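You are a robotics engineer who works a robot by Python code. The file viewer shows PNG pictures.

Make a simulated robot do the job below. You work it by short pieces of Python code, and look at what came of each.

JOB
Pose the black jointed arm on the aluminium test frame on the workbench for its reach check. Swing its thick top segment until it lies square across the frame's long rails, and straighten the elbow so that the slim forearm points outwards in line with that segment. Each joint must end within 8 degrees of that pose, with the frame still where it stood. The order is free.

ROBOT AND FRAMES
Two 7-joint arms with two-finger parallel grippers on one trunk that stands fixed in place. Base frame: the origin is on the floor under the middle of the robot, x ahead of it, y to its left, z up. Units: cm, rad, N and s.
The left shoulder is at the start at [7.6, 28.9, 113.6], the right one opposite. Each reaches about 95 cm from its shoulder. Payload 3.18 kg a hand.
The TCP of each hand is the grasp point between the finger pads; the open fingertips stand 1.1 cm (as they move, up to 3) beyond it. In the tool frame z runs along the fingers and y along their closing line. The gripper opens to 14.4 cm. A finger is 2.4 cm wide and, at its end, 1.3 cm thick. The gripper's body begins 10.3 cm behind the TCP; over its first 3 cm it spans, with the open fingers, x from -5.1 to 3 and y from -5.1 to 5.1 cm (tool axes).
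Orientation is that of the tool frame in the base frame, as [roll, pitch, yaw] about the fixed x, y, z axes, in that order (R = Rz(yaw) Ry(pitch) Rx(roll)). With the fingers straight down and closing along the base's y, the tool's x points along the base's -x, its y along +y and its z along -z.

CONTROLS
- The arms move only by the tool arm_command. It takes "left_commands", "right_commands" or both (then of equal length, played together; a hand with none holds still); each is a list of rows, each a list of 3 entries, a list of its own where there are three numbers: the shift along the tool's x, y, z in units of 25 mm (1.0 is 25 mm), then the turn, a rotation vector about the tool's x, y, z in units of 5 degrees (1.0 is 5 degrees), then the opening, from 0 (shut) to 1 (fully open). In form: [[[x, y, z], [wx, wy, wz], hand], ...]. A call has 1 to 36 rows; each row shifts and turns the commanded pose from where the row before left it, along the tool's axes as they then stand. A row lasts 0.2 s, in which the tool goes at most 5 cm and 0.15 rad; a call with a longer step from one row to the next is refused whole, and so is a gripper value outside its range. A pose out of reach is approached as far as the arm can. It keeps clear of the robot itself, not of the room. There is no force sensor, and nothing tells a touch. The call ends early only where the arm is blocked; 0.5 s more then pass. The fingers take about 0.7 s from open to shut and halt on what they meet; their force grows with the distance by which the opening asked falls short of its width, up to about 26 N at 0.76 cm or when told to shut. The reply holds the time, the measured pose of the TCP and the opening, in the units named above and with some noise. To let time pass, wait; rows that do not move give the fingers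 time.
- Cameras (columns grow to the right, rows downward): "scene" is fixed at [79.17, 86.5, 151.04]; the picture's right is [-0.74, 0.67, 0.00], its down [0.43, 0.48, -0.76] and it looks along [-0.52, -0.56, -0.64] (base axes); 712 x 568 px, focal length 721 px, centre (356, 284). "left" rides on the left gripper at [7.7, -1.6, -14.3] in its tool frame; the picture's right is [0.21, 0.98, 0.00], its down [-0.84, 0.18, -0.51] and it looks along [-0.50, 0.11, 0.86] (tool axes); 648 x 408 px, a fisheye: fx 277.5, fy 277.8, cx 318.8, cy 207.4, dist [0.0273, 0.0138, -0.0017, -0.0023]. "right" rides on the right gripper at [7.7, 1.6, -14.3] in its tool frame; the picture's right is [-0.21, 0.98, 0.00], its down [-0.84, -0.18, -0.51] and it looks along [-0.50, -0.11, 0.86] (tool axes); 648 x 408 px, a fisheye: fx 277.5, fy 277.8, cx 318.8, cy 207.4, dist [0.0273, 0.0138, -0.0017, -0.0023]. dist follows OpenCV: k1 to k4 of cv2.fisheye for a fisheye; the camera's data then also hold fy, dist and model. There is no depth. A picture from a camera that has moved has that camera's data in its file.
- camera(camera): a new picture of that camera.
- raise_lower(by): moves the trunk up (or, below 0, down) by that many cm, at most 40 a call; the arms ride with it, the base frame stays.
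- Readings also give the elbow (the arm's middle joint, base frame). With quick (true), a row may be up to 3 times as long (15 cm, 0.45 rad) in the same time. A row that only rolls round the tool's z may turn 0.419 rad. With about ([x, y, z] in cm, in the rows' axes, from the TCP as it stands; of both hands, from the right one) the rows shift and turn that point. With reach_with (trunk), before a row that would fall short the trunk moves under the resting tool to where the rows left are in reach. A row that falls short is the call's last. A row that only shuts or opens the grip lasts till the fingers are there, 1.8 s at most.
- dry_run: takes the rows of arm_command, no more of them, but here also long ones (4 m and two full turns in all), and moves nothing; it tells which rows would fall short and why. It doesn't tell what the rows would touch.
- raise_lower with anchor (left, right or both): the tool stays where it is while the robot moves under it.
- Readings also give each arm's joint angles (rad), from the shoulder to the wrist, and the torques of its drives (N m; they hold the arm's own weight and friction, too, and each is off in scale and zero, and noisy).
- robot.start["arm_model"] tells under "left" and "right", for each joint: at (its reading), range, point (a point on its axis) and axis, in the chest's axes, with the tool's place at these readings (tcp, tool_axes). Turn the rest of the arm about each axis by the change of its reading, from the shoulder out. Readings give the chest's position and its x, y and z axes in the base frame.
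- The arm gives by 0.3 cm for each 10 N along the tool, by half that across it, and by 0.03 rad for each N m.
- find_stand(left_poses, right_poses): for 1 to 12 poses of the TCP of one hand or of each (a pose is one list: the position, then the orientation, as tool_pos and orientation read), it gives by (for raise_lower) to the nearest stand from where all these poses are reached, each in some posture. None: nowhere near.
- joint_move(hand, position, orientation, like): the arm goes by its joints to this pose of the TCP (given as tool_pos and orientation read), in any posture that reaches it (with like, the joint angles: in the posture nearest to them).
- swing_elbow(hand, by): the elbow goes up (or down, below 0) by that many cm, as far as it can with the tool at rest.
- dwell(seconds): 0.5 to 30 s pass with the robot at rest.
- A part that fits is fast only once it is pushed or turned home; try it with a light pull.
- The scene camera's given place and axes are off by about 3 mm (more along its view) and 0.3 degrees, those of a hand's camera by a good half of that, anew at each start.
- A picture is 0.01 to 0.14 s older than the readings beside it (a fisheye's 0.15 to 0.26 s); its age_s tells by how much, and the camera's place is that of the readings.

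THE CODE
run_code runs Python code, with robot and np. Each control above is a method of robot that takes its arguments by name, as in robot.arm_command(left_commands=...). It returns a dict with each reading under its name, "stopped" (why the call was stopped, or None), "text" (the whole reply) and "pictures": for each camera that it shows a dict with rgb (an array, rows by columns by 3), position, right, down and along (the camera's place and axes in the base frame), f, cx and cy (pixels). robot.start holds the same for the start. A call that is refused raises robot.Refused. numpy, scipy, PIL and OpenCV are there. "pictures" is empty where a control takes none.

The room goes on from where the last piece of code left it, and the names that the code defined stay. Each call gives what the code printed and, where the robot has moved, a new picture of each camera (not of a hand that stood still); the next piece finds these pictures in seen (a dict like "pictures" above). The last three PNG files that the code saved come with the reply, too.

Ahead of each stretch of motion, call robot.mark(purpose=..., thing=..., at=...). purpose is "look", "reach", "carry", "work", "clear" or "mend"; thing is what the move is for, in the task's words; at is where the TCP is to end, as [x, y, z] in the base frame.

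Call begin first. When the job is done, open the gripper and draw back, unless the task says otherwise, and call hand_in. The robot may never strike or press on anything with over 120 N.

Request:
begin()

```text
The code runs in /workdir/runs/start0.
time: 0.0
left_tool_pos: [43.51, 49.65, 112.13]
left_orientation: [3.141, 0.001, 3.141]
left_gripper_width: 14.41
left_joint angles: [0.147, 2.297, 0.094, 1.829, 2.861, -1.794, 0.815]
left_joint torques: [8.46, 13.17, 8.3, -4.8, -0.03, 0.05, 0.15]
left_elbow: [10.39, 55.84, 138.27]
right_tool_pos: [41.45, 5.47, 115.35]
right_orientation: [3.141, -0.002, 3.141]
right_gripper_width: 14.38
right_joint angles: [2.328, 0.051, -1.522, 1.511, -1.637, 2.061, -2.325]
right_joint torques: [18.93, 3.89, 9.22, -4.63, 0.14, 0.16, -0.38]
right_elbow: [37.04, -28.05, 135.04]
trunk travel left (down, up): [-21.8, 15.2]
chest position: [5.75, 0.02, 113.92]
chest axes: [[0.9919, -0.0002, -0.1268], [0.0002, 1.0, 0.0], [0.1268, 0.0, 0.9919]]
at 0 s; pictures: scene, right, left
```

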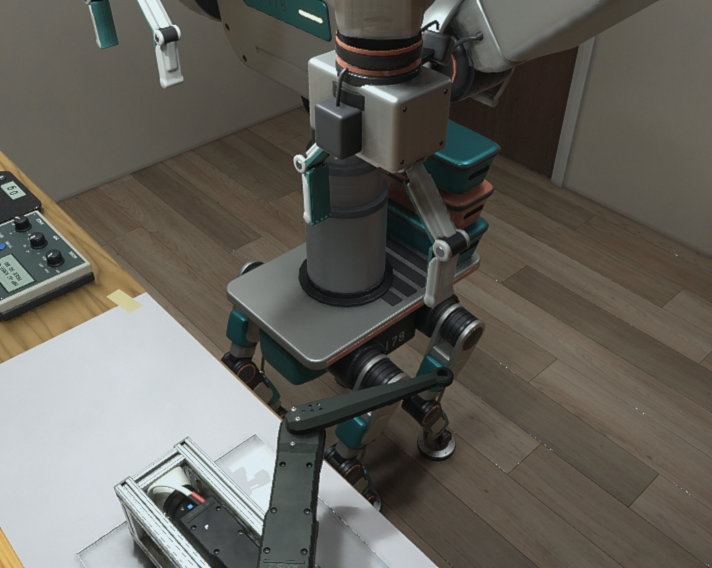

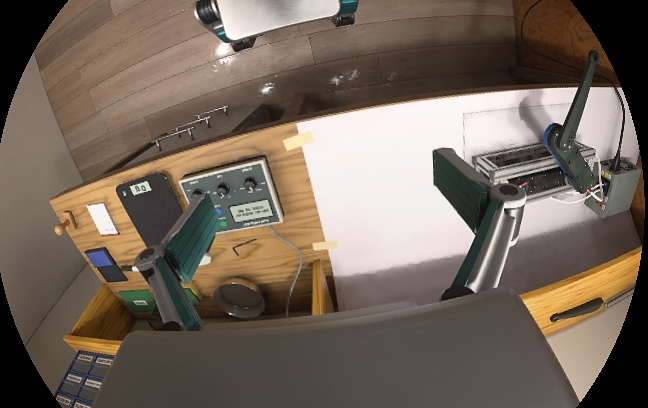

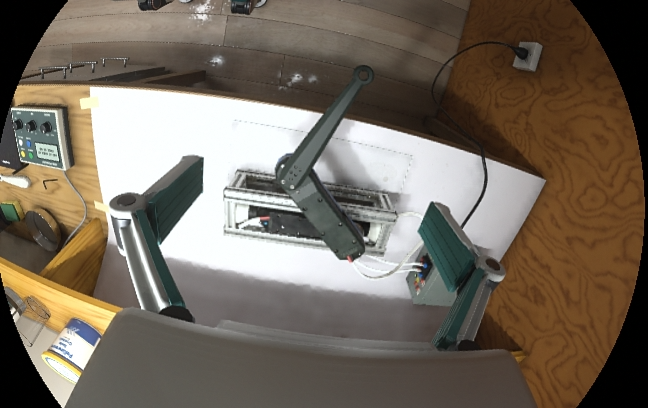

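```python
from PIL import Image
import cv2, json
S=robot.start
print(S.keys())
for c,p in S['pictures'].items():
    print(c,{k:(v if k!='rgb' else v.shape) for k,v in p.items()})
print(S['arm_model'])
def crop(p,box,k,name):
    im=Image.fromarray(p['rgb'].astype(np.uint8)).crop(box)
    im=im.resize((im.width*k,im.height*k),Image.BICUBIC); im.save(name)
P0=S['pictures']
crop(P0['scene'],(60,340,480,568),3,'a.png')
crop(P0['left'],(200,50,470,320),4,'b.png')
crop(P0['right'],(440,30,648,250),5,'c.png')
```

```text
dict_keys(['stopped', 'text', 'time', 'left_tool_pos', 'left_orientation', 'left_gripper_width', 'left_joint angles', 'left_joint torques', 'left_elbow', 'right_tool_pos', 'right_orientation', 'right_gripper_width', 'right_joint angles', 'right_joint torques', 'right_elbow', 'trunk travel left (down, up)', 'chest position', 'chest axes', 'pictures', 'arm_model'])
scene {'position': array([ 79.17,  86.5 , 151.04]), 'right': array([-0.7383,  0.6745,  0.    ]), 'down': array([ 0.4347,  0.4759, -0.7646]), 'along': array([-0.5157, -0.5645, -0.6445]), 'f': 720.7, 'cx': 356.0, 'cy': 284.0, 'age_s': 0.069, 'rgb': (568, 712, 3)}
right {'position': array([ 33.96,   7.01, 129.65]), 'right': array([ 2.102e-01,  9.776e-01, -1.000e-04]), 'down': array([ 0.8423, -0.181 ,  0.5077]), 'along': array([ 0.4964, -0.1069, -0.8616]), 'f': 277.5, 'cx': 318.8, 'cy': 207.4, 'fy': 277.8, 'dist': array([ 0.0273,  0.0138, -0.0017, -0.0023]), 'model': 'fisheye', 'age_s': 0.195, 'rgb': (408, 648, 3)}
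left {'position': array([ 35.79,  48.02, 126.45]), 'right': array([-2.077e-01,  9.782e-01,  3.000e-04]), 'down': array([0.8422, 0.1788, 0.5086]), 'along': array([ 0.4975,  0.1058, -0.8609]), 'f': 277.5, 'cx': 318.8, 'cy': 207.4, 'fy': 277.8, 'dist': array([ 0.0273,  0.0138, -0.0017, -0.0023]), 'model': 'fisheye', 'age_s': 0.193, 'rgb': (408, 648, 3)}
{'left': {'at': [0.14731, 2.2965, 0.09372, 1.82963, 2.8599, -1.79507, 0.81577], 'range': [[-1.15192, 2.96706], [-0.40143, 2.56563], [-2.56563, 2.56563], [0.03491, 2.51327], [-2.86234, 2.86234], [-2.86234, 2.86234], [-3.00197, 3.00197]], 'point': [[2.0, 21.56, 0.0], [2.0, 28.86, 0.0], [0.94, 37.03, 7.17], [1.51, 55.89, 24.57], [12.39, 55.4, 27.15], [34.48, 49.66, 28.07], [35.19, 49.66, 22.62]], 'axis': [[0.0, -1.0, 0.0], [0.9892, 0.0, 0.1467], [0.0973, -0.7481, -0.6564], [0.2017, 0.6607, -0.723], [-0.9671, 0.2514, -0.0401], [-0.6889, -0.5941, 0.4154], [-0.1275, -0.0005, 0.9918]], 'slides': [False, False, False, False, False, False, False], 'tcp': [37.69, 49.67, 3.18], 'tool_axes': [[-0.9918, -0.0006, -0.1275], [-0.0006, 1.0, 0.0004], [0.1275, 0.0005, -0.9918]]}, 'right': {'at': [2.32792, 0.05027, -1.52193, 1.51198, -1.63782, 2.06141, -2.32443], 'range': [[-1.15192, 2.96706], [-0.40143, 2.56563], [-2.56563, 2.56563], [0.03491, 2.51327], [-2.86234, 2.86234], [-2.86234, 2.86234], [-3.00197, 3.00197]], 'point': [[2.0, -21.56, 0.0], [2.0, -28.86, 0.0], [9.93, -29.41, 7.49], [28.43, -27.57, 25.19], [31.19, -17.23, 28.5], [32.23, 5.45, 31.02], [32.92, 5.46, 25.56]], 'axis': [[0.0, -1.0, 0.0], [0.6868, 0.0, -0.7268], [0.7259, -0.0502, 0.686], [-0.6878, -0.0488, 0.7243], [0.0456, 0.9929, 0.1102], [-0.5632, 0.5935, -0.575], [0.1253, 0.0005, -0.9921]], 'slides': [False, False, False, False, False, False, False], 'tcp': [35.38, 5.47, 6.12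], 'tool_axes': [[-0.9921, 0.0011, -0.1253], [0.001, 1.0, 0.0006], [0.1253, 0.0005, -0.9921]]}}
at 0 s; pictures: a.png, b.png, c.png
```

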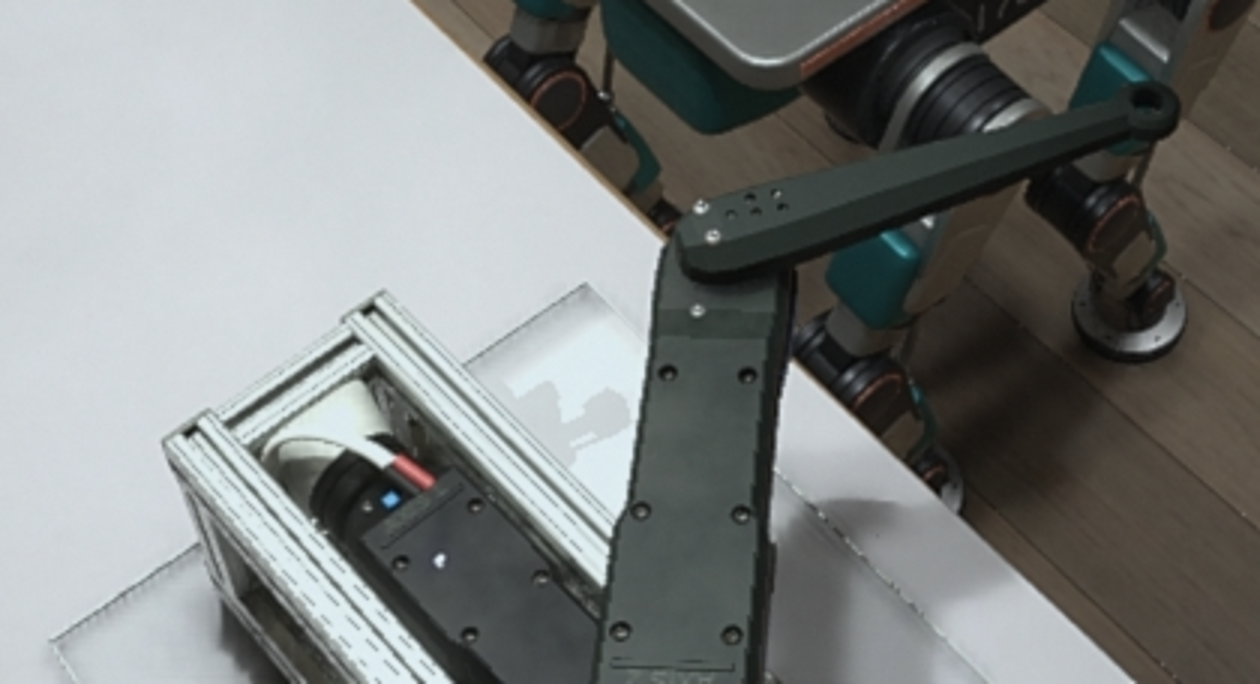

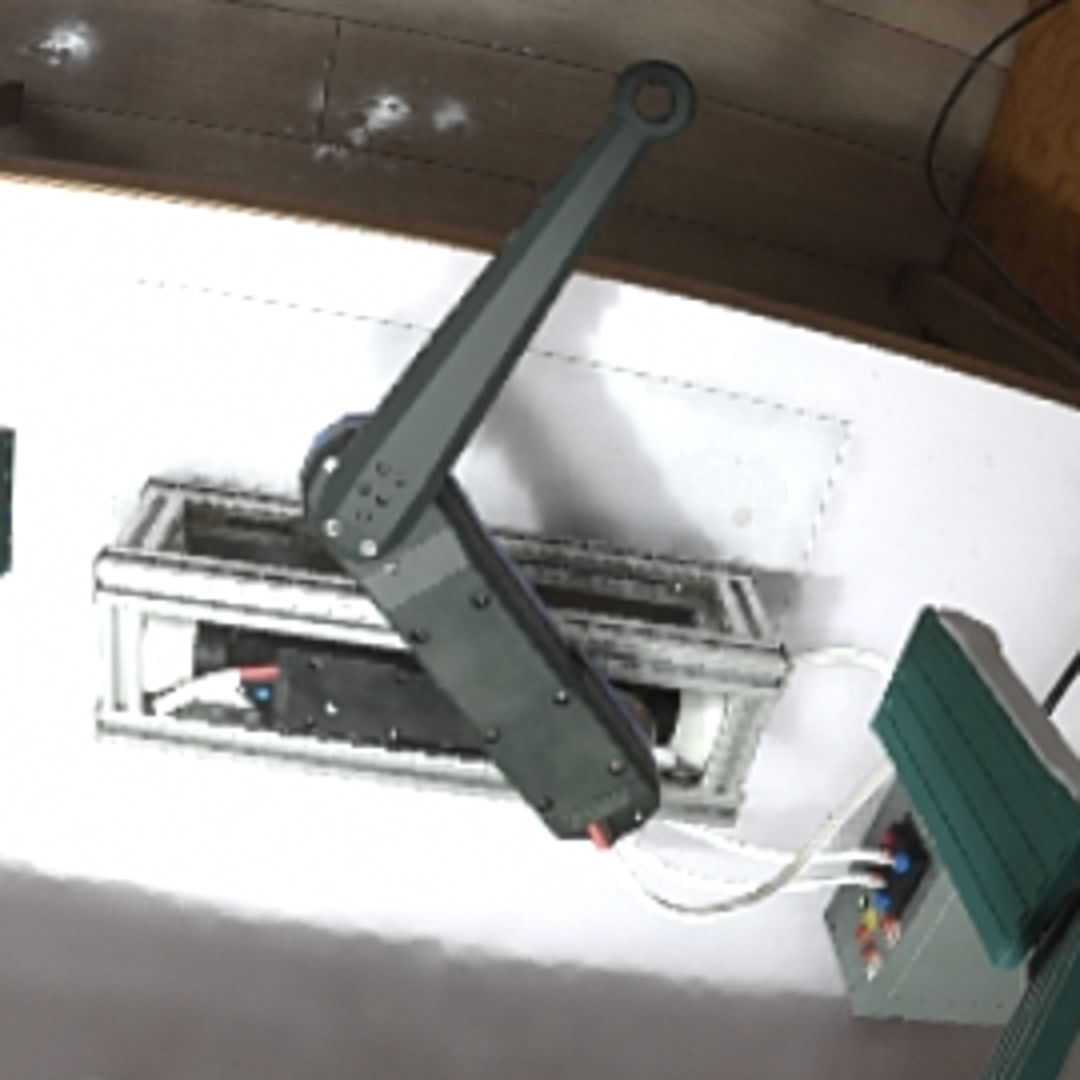

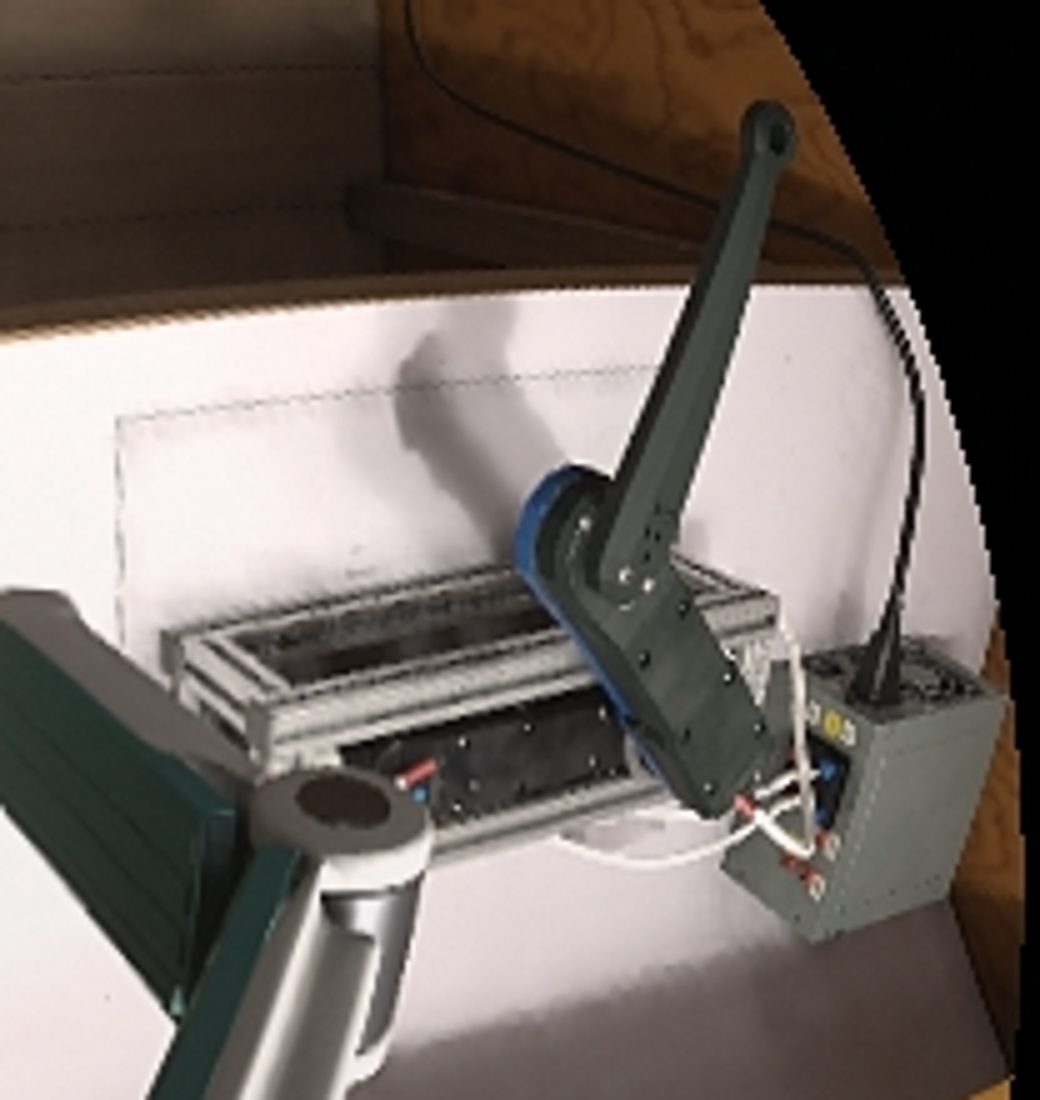

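```python
from scipy.spatial.transform import Rotation as Rot
from scipy.optimize import least_squares
np.set_printoptions(precision=2,suppress=True,linewidth=150)
def axes(p): return np.array([p['right'],p['down'],p['along']],float)
def ray(p,u,v):
    if p.get('model')=='fisheye':
        x=(u-p['cx'])/p['f']; y=(v-p['cy'])/p['fy']; td=np.hypot(x,y); k=p['dist']; t=td
        for i in range(30):
            t=td/(1+k[0]*t**2+k[1]*t**4+k[2]*t**6+k[3]*t**8)
        d=np.array([x/td*np.sin(t),y/td*np.sin(t),np.cos(t)]) if td>1e-9 else np.array([0,0,1.])
    else:
        d=np.array([(u-p['cx'])/p['f'],(v-p['cy'])/p['f'],1.])
    d=axes(p).T@d
    return np.array(p['position'],float),d/np.linalg.norm(d)
def proj(p,X):
    c=(np.atleast_2d(X)-p['position'])@axes(p).T
    if p.get('model')=='fisheye':
        r=np.hypot(c[:,0],c[:,1]); t=np.arctan2(r,c[:,2]); k=p['dist']
        td=t*(1+k[0]*t**2+k[1]*t**4+k[2]*t**6+k[3]*t**8)
        o=np.c_[p['cx']+p['f']*td*c[:,0]/r,p['cy']+p['fy']*td*c[:,1]/r]
    else:
        o=np.c_[p['cx']+p['f']*c[:,0]/c[:,2],p['cy']+p['f']*c[:,1]/c[:,2]]
    return o if np.ndim(X)>1 else o[0]
def tri(obs):
    A=np.zeros((3,3));b=np.zeros(3)
    for p,uv in obs:
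        o,d=ray(p,*uv); M=np.eye(3)-np.outer(d,d); A+=M;b+=M@o
    X=np.linalg.solve(A,b)
    return X,[np.round(proj(p,X)-uv,1) for p,uv in obs]
def onz(p,uv,z):
    o,d=ray(p,*uv); return o+d*(z-o[2])/d[2]
sc=lambda u,v:(P0['scene'],np.array([60+u/3-.5,340+v/3-.5]))
lf=lambda u,v:(P0['left'],np.array([200+u/4-.5,50+v/4-.5]))
rt=lambda u,v:(P0['right'],np.array([440+u/5-.5,30+v/5-.5]))
F={'ring':[sc(1151,101),lf(655,100),rt(778,135)],
'scrA':[sc(701,206),lf(333,527),rt(626,576)],
'scrB':[sc(713,236),lf(368,547),rt(650,585)],
'scrC':[sc(697,311),lf(391,568)],
'h1':[sc(668,373),lf(418,636),rt(645,659)],
'h2':[sc(748,376),lf(481,600),rt(684,609)],
'h3':[sc(641,511),lf(491,735),rt(685,735)],
'h4':[sc(741,514),lf(561,697),rt(729,678)],
'h5':[sc(620,631),lf(545,804),rt(709,785)],
'h6':[sc(732,634),lf(617,767),rt(759,727)],
'fr_near_right':[sc(384,292),lf(98,555),rt(250,720)],
'fr_far_right':[sc(165,440),lf(97,735)],
'blue':[sc(390,499),lf(262,693),rt(420,795)],
'plate_near_right':[sc(586,285),lf(138,281),rt(117,420)],
'fr_near_left':[lf(785,655),rt(778,597)],
}
T={}
for k,o in F.items():
    X,e=tri(o);T[k]=X;print(k,X,e)
```

```text
ring [36.29 53.4  93.36] [array([-0.9,  0.6]), array([ 0.4, -1.8]), array([0.3, 0.7])]
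scrA [51.5  46.58 93.79] [array([-0.7,  0.4]), array([ 0. , -1.9]), array([0.6, 1. ])]
scrB [51.98 47.86 93.82] [array([-0.5,  0. ]), array([ 0.4, -1.7]), array([0.3, 1.1])]
scrC [53.62 48.84 92.22] [array([-0.9, -0.4]), array([ 0.6, -0.3])]
h1 [55.86 50.19 92.2 ] [array([-0.7, -0. ]), array([ 0.4, -2. ]), array([0.4, 1.3])]
h2 [54.02 52.06 92.18] [array([-0.6,  0.3]), array([ 0.1, -1.8]), array([0.4, 1.1])]
h3 [59.6  53.67 92.2 ] [array([-0.5,  0. ]), array([ 0.3, -1.8]), array([0.4, 1.2])]
h4 [57.4  55.83 92.18] [array([-0.5,  0.2]), array([ 0.2, -1.8]), array([0.4, 1.1])]
h5 [62.47 56.42 92.08] [array([-0.3,  0.6]), array([-0.2, -2.2]), array([0.7, 1.4])]
h6 [60.09 58.75 92.18] [array([-0. ,  0.2]), array([ 0.1, -1.9]), array([0.4, 1.4])]
fr_near_right [59.02 36.03 85.3 ] [array([-1.5,  2.3]), array([-1.9, -1.3]), array([ 1.5, -0.2])]
fr_far_right [68.13 36.88 86.21] [array([-0.3, -0.2]), array([ 0.1, -0.1])]
blue [63.67 44.33 86.36] [array([-0.2,  0.2]), array([ 0. , -1.5]), array([0.4, 1.1])]
plate_near_right [49.31 34.49 76.04] [array([0.3, 1.4]), array([-1.1, -1.6]), array([0.8, 1.1])]
fr_near_left [57.44 66.48 85.89] [array([ 0.1, -0.7]), array([0.1, 0.6])]
at 0 s; pictures: none, as the robot has not moved
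```

```python
def ortho(p,z,xr=(25,80),yr=(28,83),k=18,grid=True):
    xs=np.arange(xr[0],xr[1],1/k); ys=np.arange(yr[0],yr[1],1/k)
    XX,YY=np.meshgrid(xs,ys,indexing='ij')  # rows = x (down), cols = y (right)
    uv=proj(p,np.c_[XX.ravel(),YY.ravel(),np.full(XX.size,z)]).reshape(XX.shape+(2,)).astype(np.float32)
    im=cv2.remap(p['rgb'].astype(np.uint8),uv[...,0],uv[...,1],cv2.INTER_CUBIC)
    im=np.ascontiguousarray(im)
    if grid:
        for x in range(int(np.ceil(xr[0]/5)*5),int(xr[1]),5):
            r=int(round((x-xr[0])*k)); cv2.putText(im,str(x),(2,r+4),0,.45,(255,0,0),1)
            for y in range(int(np.ceil(yr[0]/5)*5),int(yr[1]),5):
                c=int(round((y-yr[0])*k)); cv2.drawMarker(im,(c,r),(255,60,0),cv2.MARKER_CROSS,7,1)
        for y in range(int(np.ceil(yr[0]/5)*5),int(yr[1]),5):
            c=int(round((y-yr[0])*k)); cv2.putText(im,str(y),(c-8,14),0,.45,(255,0,0),1)
    return im
def gam(im,g=.7): return (255*(im/255.)**g).astype(np.uint8)
Image.fromarray(gam(ortho(P0['left'],92.5))).save('a.png')
Image.fromarray(ortho(P0['left'],86)).save('b.png')
Image.fromarray(gam(ortho(P0['scene'],92.5))).save('c.png')
```

```text
at 0 s; pictures: a.png, b.png, c.png
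```

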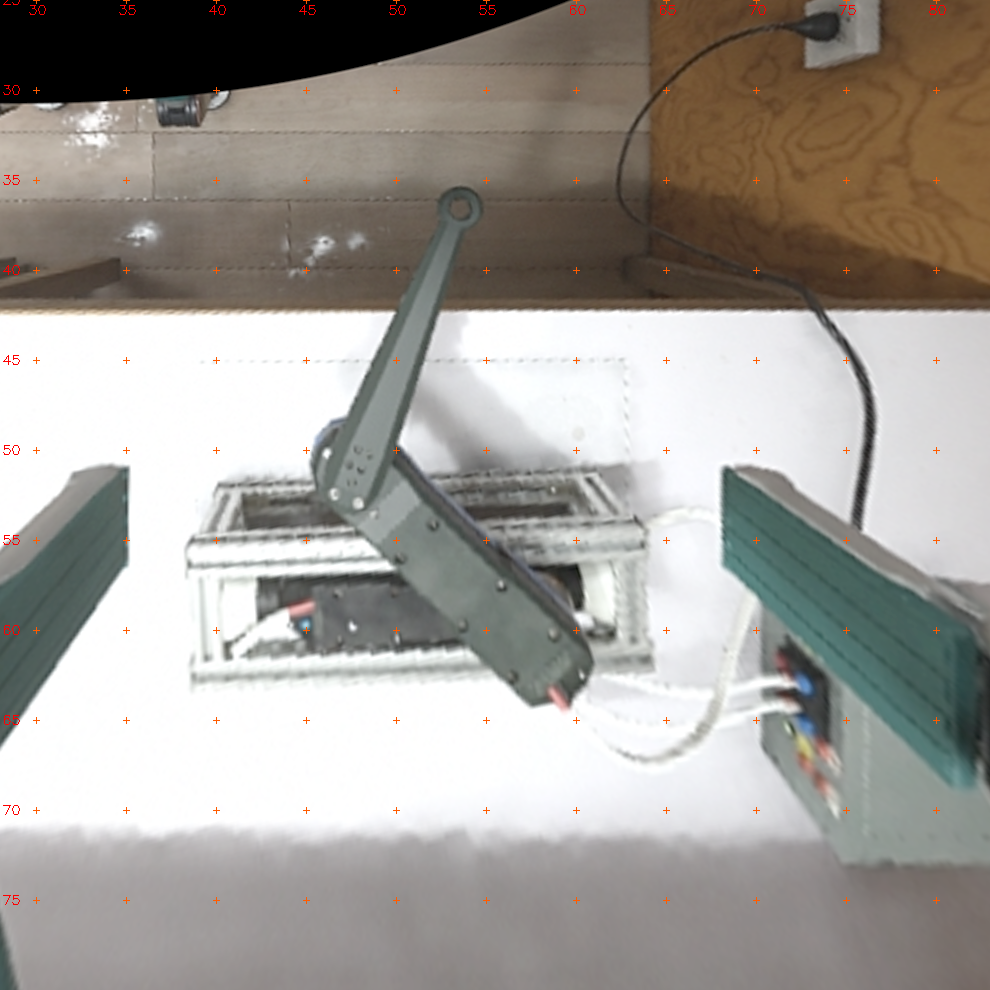

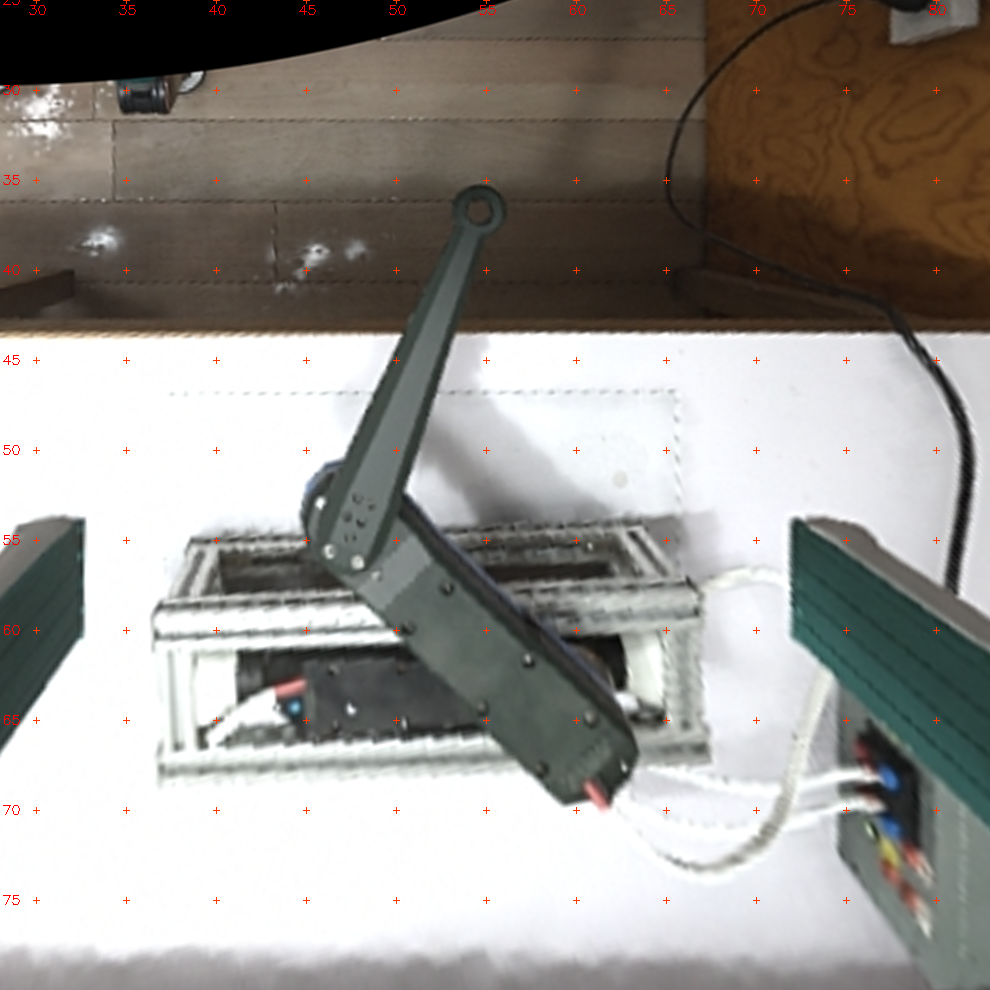

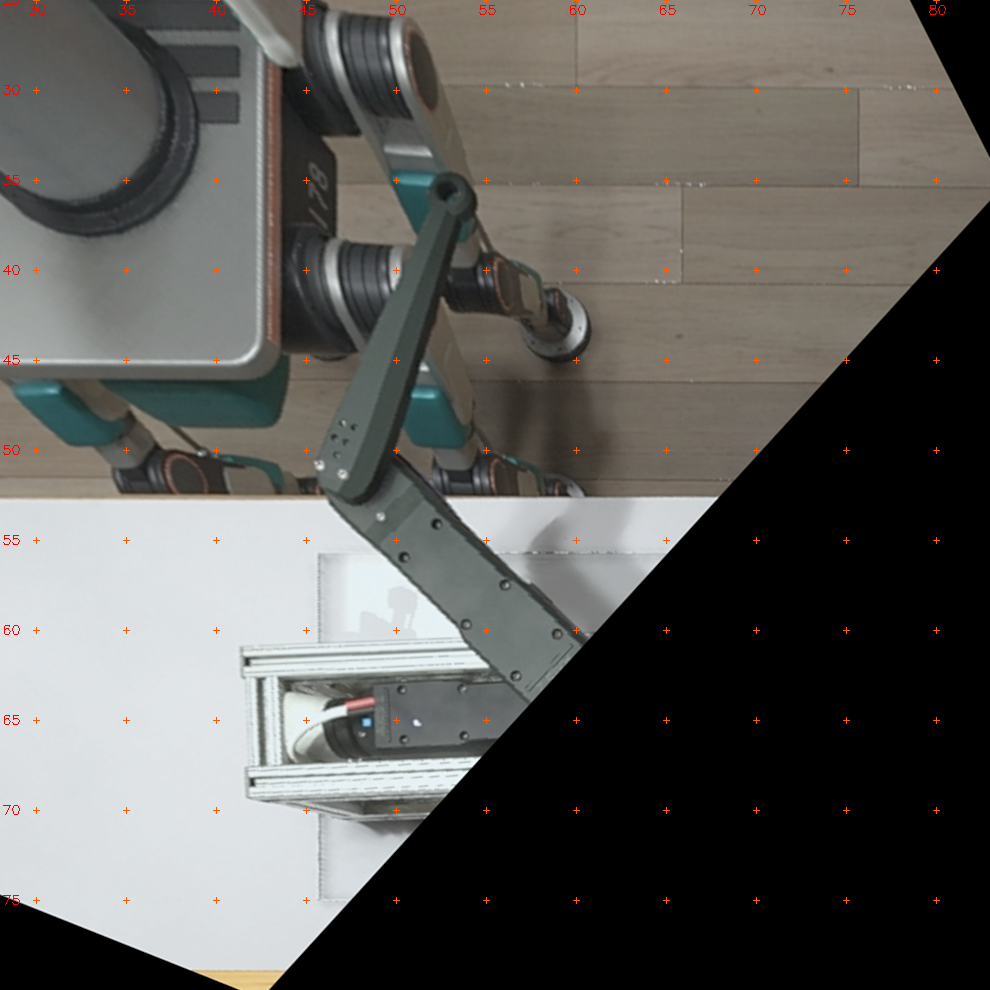

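```python
def avgcam(c,n=6):
    ps=[robot.camera(camera=c)['pictures'][c] for i in range(n)]
    p=dict(ps[0]); p['rgb']=np.mean([q['rgb'].astype(float) for q in ps],0)
    for k in ('position','right','down','along'): p[k]=np.mean([q[k] for q in ps],0)
    return p
A0={c:avgcam(c) for c in ('scene','left','right')}
for c in A0: print(c,A0[c]['position'],axes(A0[c]).round(4).tolist())
def cropg(p,box,k,name,g=.7):
    im=Image.fromarray(gam(p['rgb'],g)).crop(box)
    im=im.resize((im.width*k,im.height*k),Image.BICUBIC); im.save(name)
cropg(A0['scene'],(100,388,340,568),5,'a.png')
cropg(A0['left'],(215,140,405,275),7,'b.png')
cropg(A0['right'],(465,110,615,215),8,'c.png')
```

```text
scene [ 79.17  86.5  151.04] [[-0.7383, 0.6745, 0.0], [0.4347, 0.4759, -0.7646], [-0.5157, -0.5645, -0.6445]]
left [ 35.79  48.02 126.45] [[-0.2077, 0.9782, 0.0003], [0.8422, 0.1788, 0.5086], [0.4975, 0.1058, -0.8609]]
right [ 33.96   7.01 129.65] [[0.2102, 0.9776, -0.0001], [0.8423, -0.181, 0.5077], [0.4964, -0.1069, -0.8616]]
at 0 s; pictures: a.png, b.png, c.png
```

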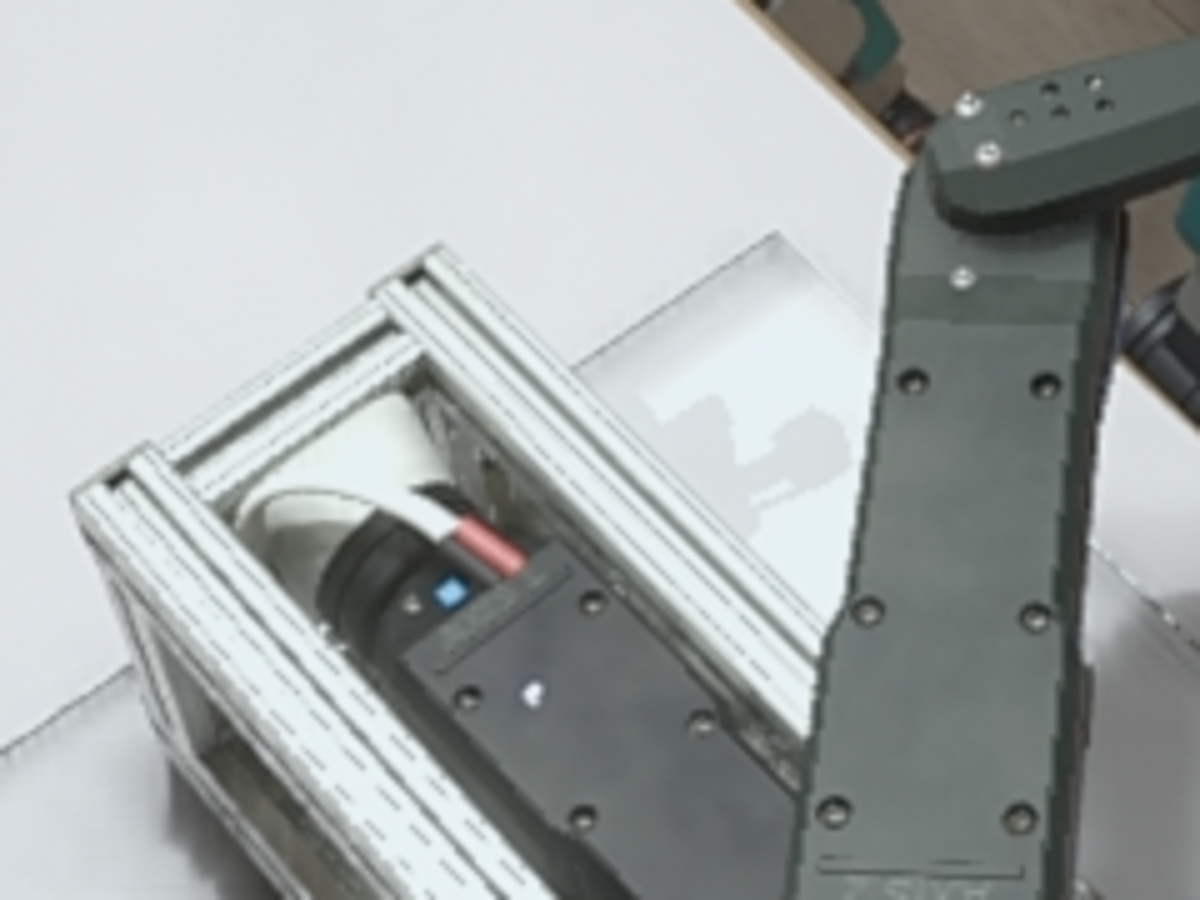

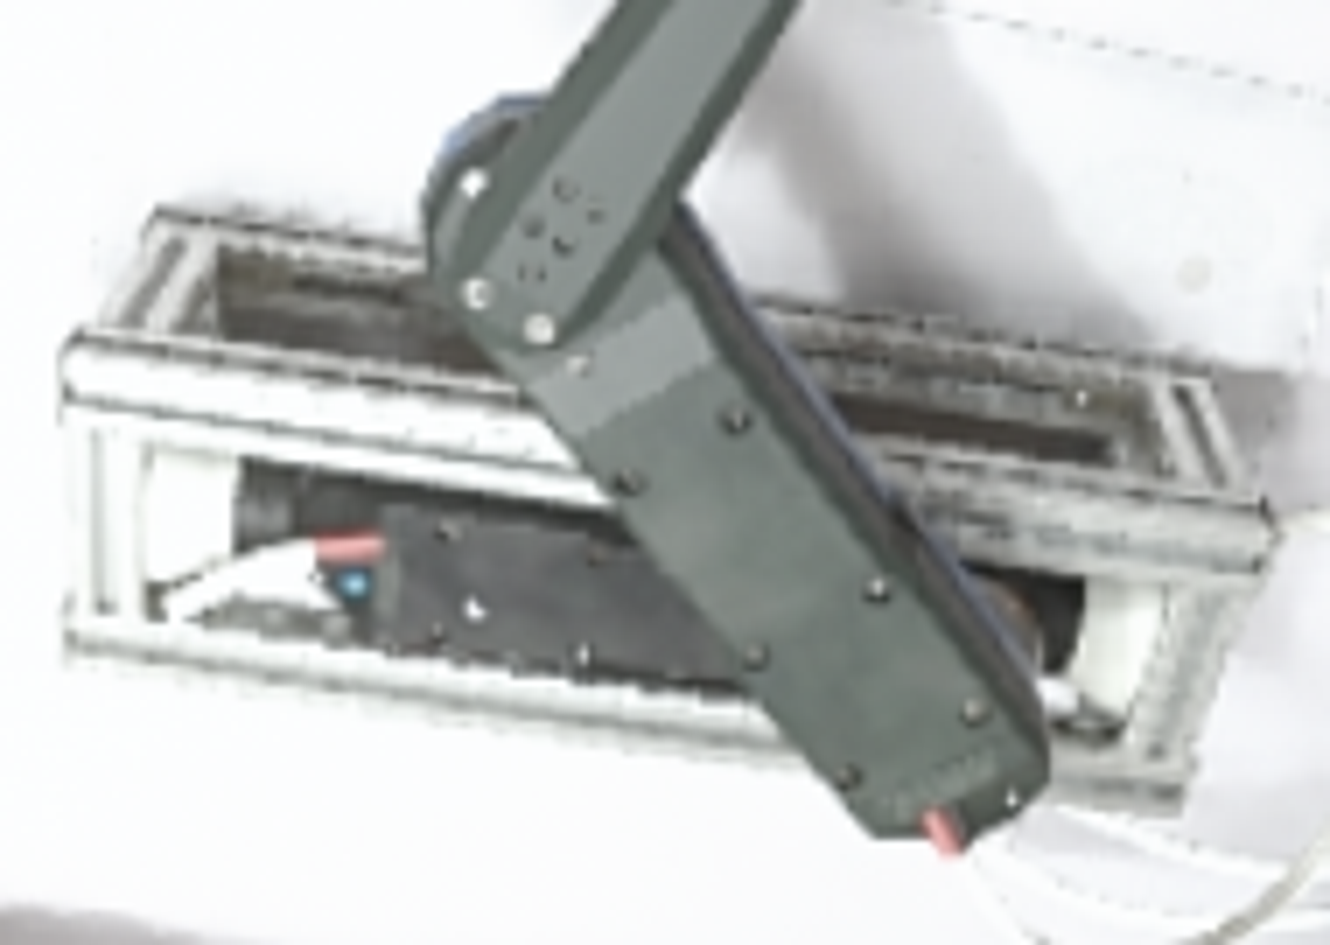

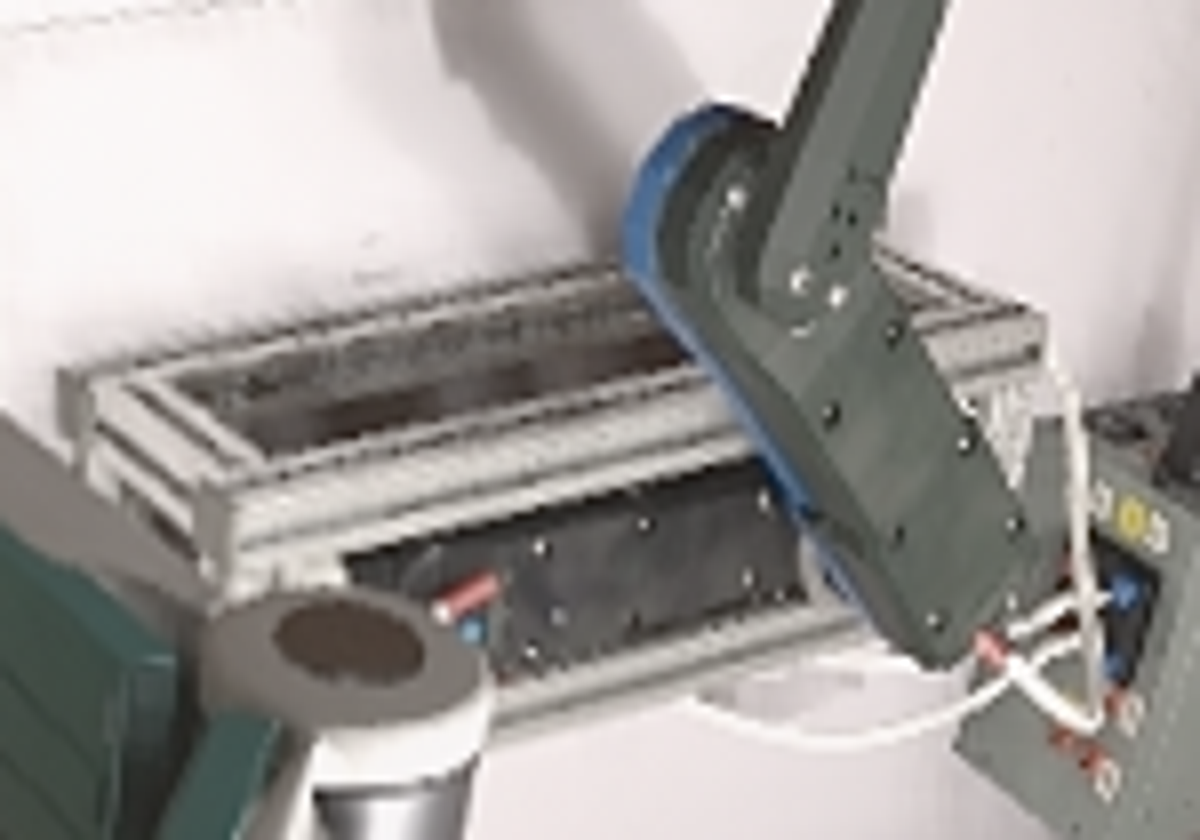

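```python
s2=lambda u,v:np.array([100+u/5-.5,388+v/5-.5])
l2=lambda u,v:np.array([215+u/7-.5,140+v/7-.5])
r2=lambda u,v:np.array([465+u/8-.5,110+v/8-.5])
OB={ # name: {view: uv}
'ring':{'s0':sc(1151,101)[1],'l0':lf(655,100)[1],'r0':rt(778,135)[1]},
'scrA':{'s0':s2(968,104),'l0':l2(478,293),'r0':r2(802,283)},
'scrB':{'s0':s2(988,153),'l0':l2(540,329),'r0':r2(838,296)},
'scrC':{'s0':s2(962,277),'l0':l2(579,364)},
'scrD':{'l0':l2(474,182),'r0':r2(737,196)},
'f1':{'s0':s2(1019,118),'l0':l2(531,274),'r0':r2(836,250)},
'f2':{'s0':s2(1050,90),'l0':l2(533,224),'r0':r2(836,211)},
'f3':{'s0':s2(1060,112),'l0':l2(564,241),'r0':r2(854,217)},
'f4':{'s0':s2(1094,83),'l0':l2(566,188),'r0':r2(853,177)},
'f5':{'s0':s2(1104,105),'l0':l2(597,210)},
'h1':{'s0':s2(913,381),'l0':l2(627,482),'r0':r2(831,414)},
'h2':{'s0':s2(1045,385),'l0':l2(737,420),'r0':r2(895,332)},
'h3':{'s0':s2(868,611),'l0':l2(756,656),'r0':r2(898,534)},
'h4':{'s0':s2(1036,617),'l0':l2(877,588),'r0':r2(966,442)},
'h5':{'s0':s2(834,812),'l0':l2(848,776),'r0':r2(936,620)},
'h6':{'s0':s2(1020,818),'l0':l2(974,711),'r0':r2(1016,524)},
'g5':{'s0':s2(594,602),'l0':l2(449,530),'r0':r2(541,546)},
'g6':{'s0':s2(468,698),'l0':l2(436,638),'r0':r2(532,652)},
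'g3':{'s0':s2(702,722),'l0':l2(599,552),'r0':r2(643,523)},
'g4':{'s0':s2(583,817),'l0':l2(585,656),'r0':r2(635,620)},
'blue':{'s0':s2(451,593),'l0':l2(353,583),'r0':r2(473,630)},
'plate':{'s0':s2(778,233),'l0':lf(138,281)[1],'r0':rt(117,420)[1]},
}
VW={'s0':('scene',A0['scene']),'l0':('left',A0['left']),'r0':('right',A0['right'])}
def adj(p,d):
    q=dict(p); A=axes(p)
    q['position']=p['position']+A.T@d[:3]
    B=Rot.from_rotvec(d[3:6]).as_matrix()@A
    q['right'],q['down'],q['along']=B
    return q
CI={'scene':0,'left':1,'right':2}
def BA(OB,VW):
    names=list(OB); X0=np.array([tri([(VW[v][1],uv) for v,uv in OB[n].items()])[0] for n in names])
    sig=np.array([[.3,.3,.5,.005,.005,.005],[.17,.17,.25,.003,.003,.003],[.17,.17,.25,.003,.003,.003]])
    def f(x):
        D=x[:18].reshape(3,6); X=x[18:].reshape(-1,3); r=[(D/sig).ravel()]
        V={v:adj(p,D[CI[c]]) for v,(c,p) in VW.items()}
        for i,n in enumerate(names):
            for v,uv in OB[n].items(): r.append((proj(V[v],X[i])-uv)/(.8 if n in('plate','ring') else .35))
        return np.concatenate(r)
    s=least_squares(f,np.r_[np.zeros(18),X0.ravel()],loss='soft_l1')
    D=s.x[:18].reshape(3,6)
    print('rms',np.sqrt(np.mean(s.fun[18:]**2)),'\n',D/sig)
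    return {c:D[i] for c,i in CI.items()},dict(zip(names,s.x[18:].reshape(-1,3)))
D,T=BA(OB,VW)
for n in T: print(n,T[n])
V={v:adj(p,D[CI[c]] if False else D[c]) for v,(c,p) in VW.items()}
for uv in (r2(764,499),r2(748,578)): print(onz(V['r0'],uv,T['g3'][2]))
```

```text
rms 0.4139037786156415 
 [[-0.15 -0.25  0.12  0.31  0.12  0.54]
 [ 0.27 -0.2   0.38 -1.94  0.19  0.2 ]
 [-0.07  0.24 -0.19  0.99 -0.18 -0.52]]
ring [36.31 53.38 93.42]
scrA [51.52 46.61 93.8 ]
scrB [52.   47.87 93.8 ]
scrC [53.51 48.76 91.97]
scrD [50.17 46.1  91.82]
f1 [50.94 47.55 93.76]
f2 [49.99 47.4  93.73]
f3 [50.21 48.01 93.75]
f4 [49.2  47.86 93.71]
f5 [49.45 48.48 93.78]
h1 [55.86 50.2  92.16]
h2 [54.   52.04 92.18]
h3 [59.59 53.69 92.18]
h4 [57.36 55.83 92.12]
h5 [62.46 56.44 92.1 ]
h6 [60.1  58.75 92.14]
g5 [61.63 46.47 86.22]
g6 [64.75 46.65 86.35]
g3 [61.55 50.15 86.18]
g4 [64.49 50.37 86.39]
blue [63.68 44.36 86.27]
plate [49.29 34.44 76.11]
[61.57 54.85 86.18]
[64.01 54.83 86.18]
at 0 s; pictures: none, as the robot has not moved
```

```python
def Rdown(h): return Rot.from_euler('xyz',[np.pi,0,np.radians(h)])
def u(h): return np.array([np.cos(np.radians(h)),np.sin(np.radians(h))])
cmd=[np.array(S['left_tool_pos'],float),Rot.from_euler('xyz',S['left_orientation'])]
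def mkrows(poses,start=None):
    p,R=start or cmd; rows=[]
    for q,Q,g in poses:
        q=np.array(q,float)
        rows.append([(R.inv().apply(q-p)/2.5).tolist(),(np.degrees((R.inv()*Q).as_rotvec())/5).tolist(),float(g)])
        p,R=q,Q
    return rows
def ease(n): 
    t=np.arange(1,n+1)/n; return t*t*(3-2*t)
def line(q,Q,g0,g1,n,start=None):
    p,R=start or cmd; w=(R.inv()*Q).as_rotvec()
    return [(p+(np.array(q)-p)*s,R*Rot.from_rotvec(w*s),g0+(g1-g0)*s) for s in ease(n)]
def show(r):
    print('stopped',r['stopped'],'t',r['time'],'tcp',r['left_tool_pos'],'rpy',np.degrees(r['left_orientation']),'w',r['left_gripper_width'])
    print(' q',r['left_joint angles'],'\n tau',r['left_joint torques'],'elbow',r['left_elbow'],'chest',r['chest position'])
def go(poses):
    global cmd
    r=robot.arm_command(left_commands=mkrows(poses)); cmd=[np.array(poses[-1][0],float),poses[-1][1]]
    show(r); print(' cmd',cmd[0],cmd[1].as_euler('xyz',degrees=True)); return r
Sh=np.array([62.6,58.95]); E0=np.array([51.3,47.42]); L1=np.linalg.norm(E0-Sh)
a0=np.degrees(np.arctan2(*(E0-Sh)[::-1]))%360; b0=158.3; aT=182.4; dG=5.2; zG=93.5
print(L1,a0)
def grip(a,b,z=None): return np.r_[Sh+L1*u(a)+dG*u(b),zG if z is None else z]
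pre=line(grip(a0,b0,99.5),Rdown(b0),1,.45,7)
allp=pre+[(grip(a0,b0),Rdown(b0),.45)]+[(grip(a0+(aT-a0)*s,b0+(aT-b0)*s),Rdown(b0+(aT-b0)*s),.45) for s in ease(12)]+[(grip(aT,aT,108),Rdown(aT),.45)]
print(robot.dry_run(left_commands=mkrows(allp))['text'])
print(grip(a0,b0),grip(aT,aT))
```

```text
16.14406702166465 225.57720470789673
every row is in reach
[46.47 49.34 93.5 ] [41.27 58.06 93.5 ]
at 0 s; pictures: scene
```

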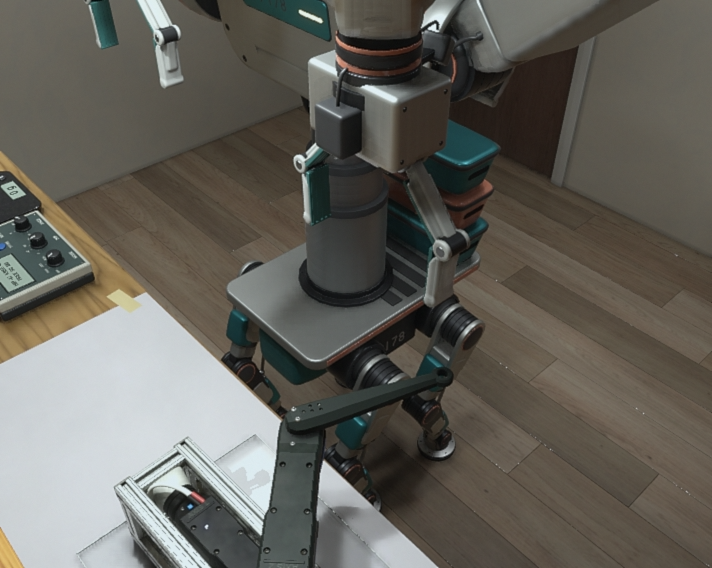

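```python
robot.mark(purpose="reach",thing="slim forearm of the black jointed arm",at=grip(a0,b0).tolist())
r=go(pre)
A1={c:avgcam(c,4) for c in ('scene','left')}
cropg(A1['left'],(170,60,480,320),4,'a.png')
cropg(A1['scene'],(220,220,500,480),4,'b.png')
Image.fromarray(gam(ortho(adj(A1['left'],D['left']),93.75,(32,68),(36,72),28))).save('c.png')
```

```text
stopped None t 1.9 tcp [46.41, 49.31, 99.58] rpy [179.85  -0.29 158.54] w 6.43
 q [-0.127, 2.08, 0.22, 1.923, 2.498, -1.616, 0.531] 
 tau [10.57, 13.84, 9.63, -2.62, -0.09, 0.1, 0.15] elbow [15.39, 60.56, 130.87] chest [5.7, 0.11, 113.91]
 cmd [46.47 49.34 99.5 ] [180.    0.  158.3]
at 2 s; pictures: scene, left, a.png, b.png, c.png
```

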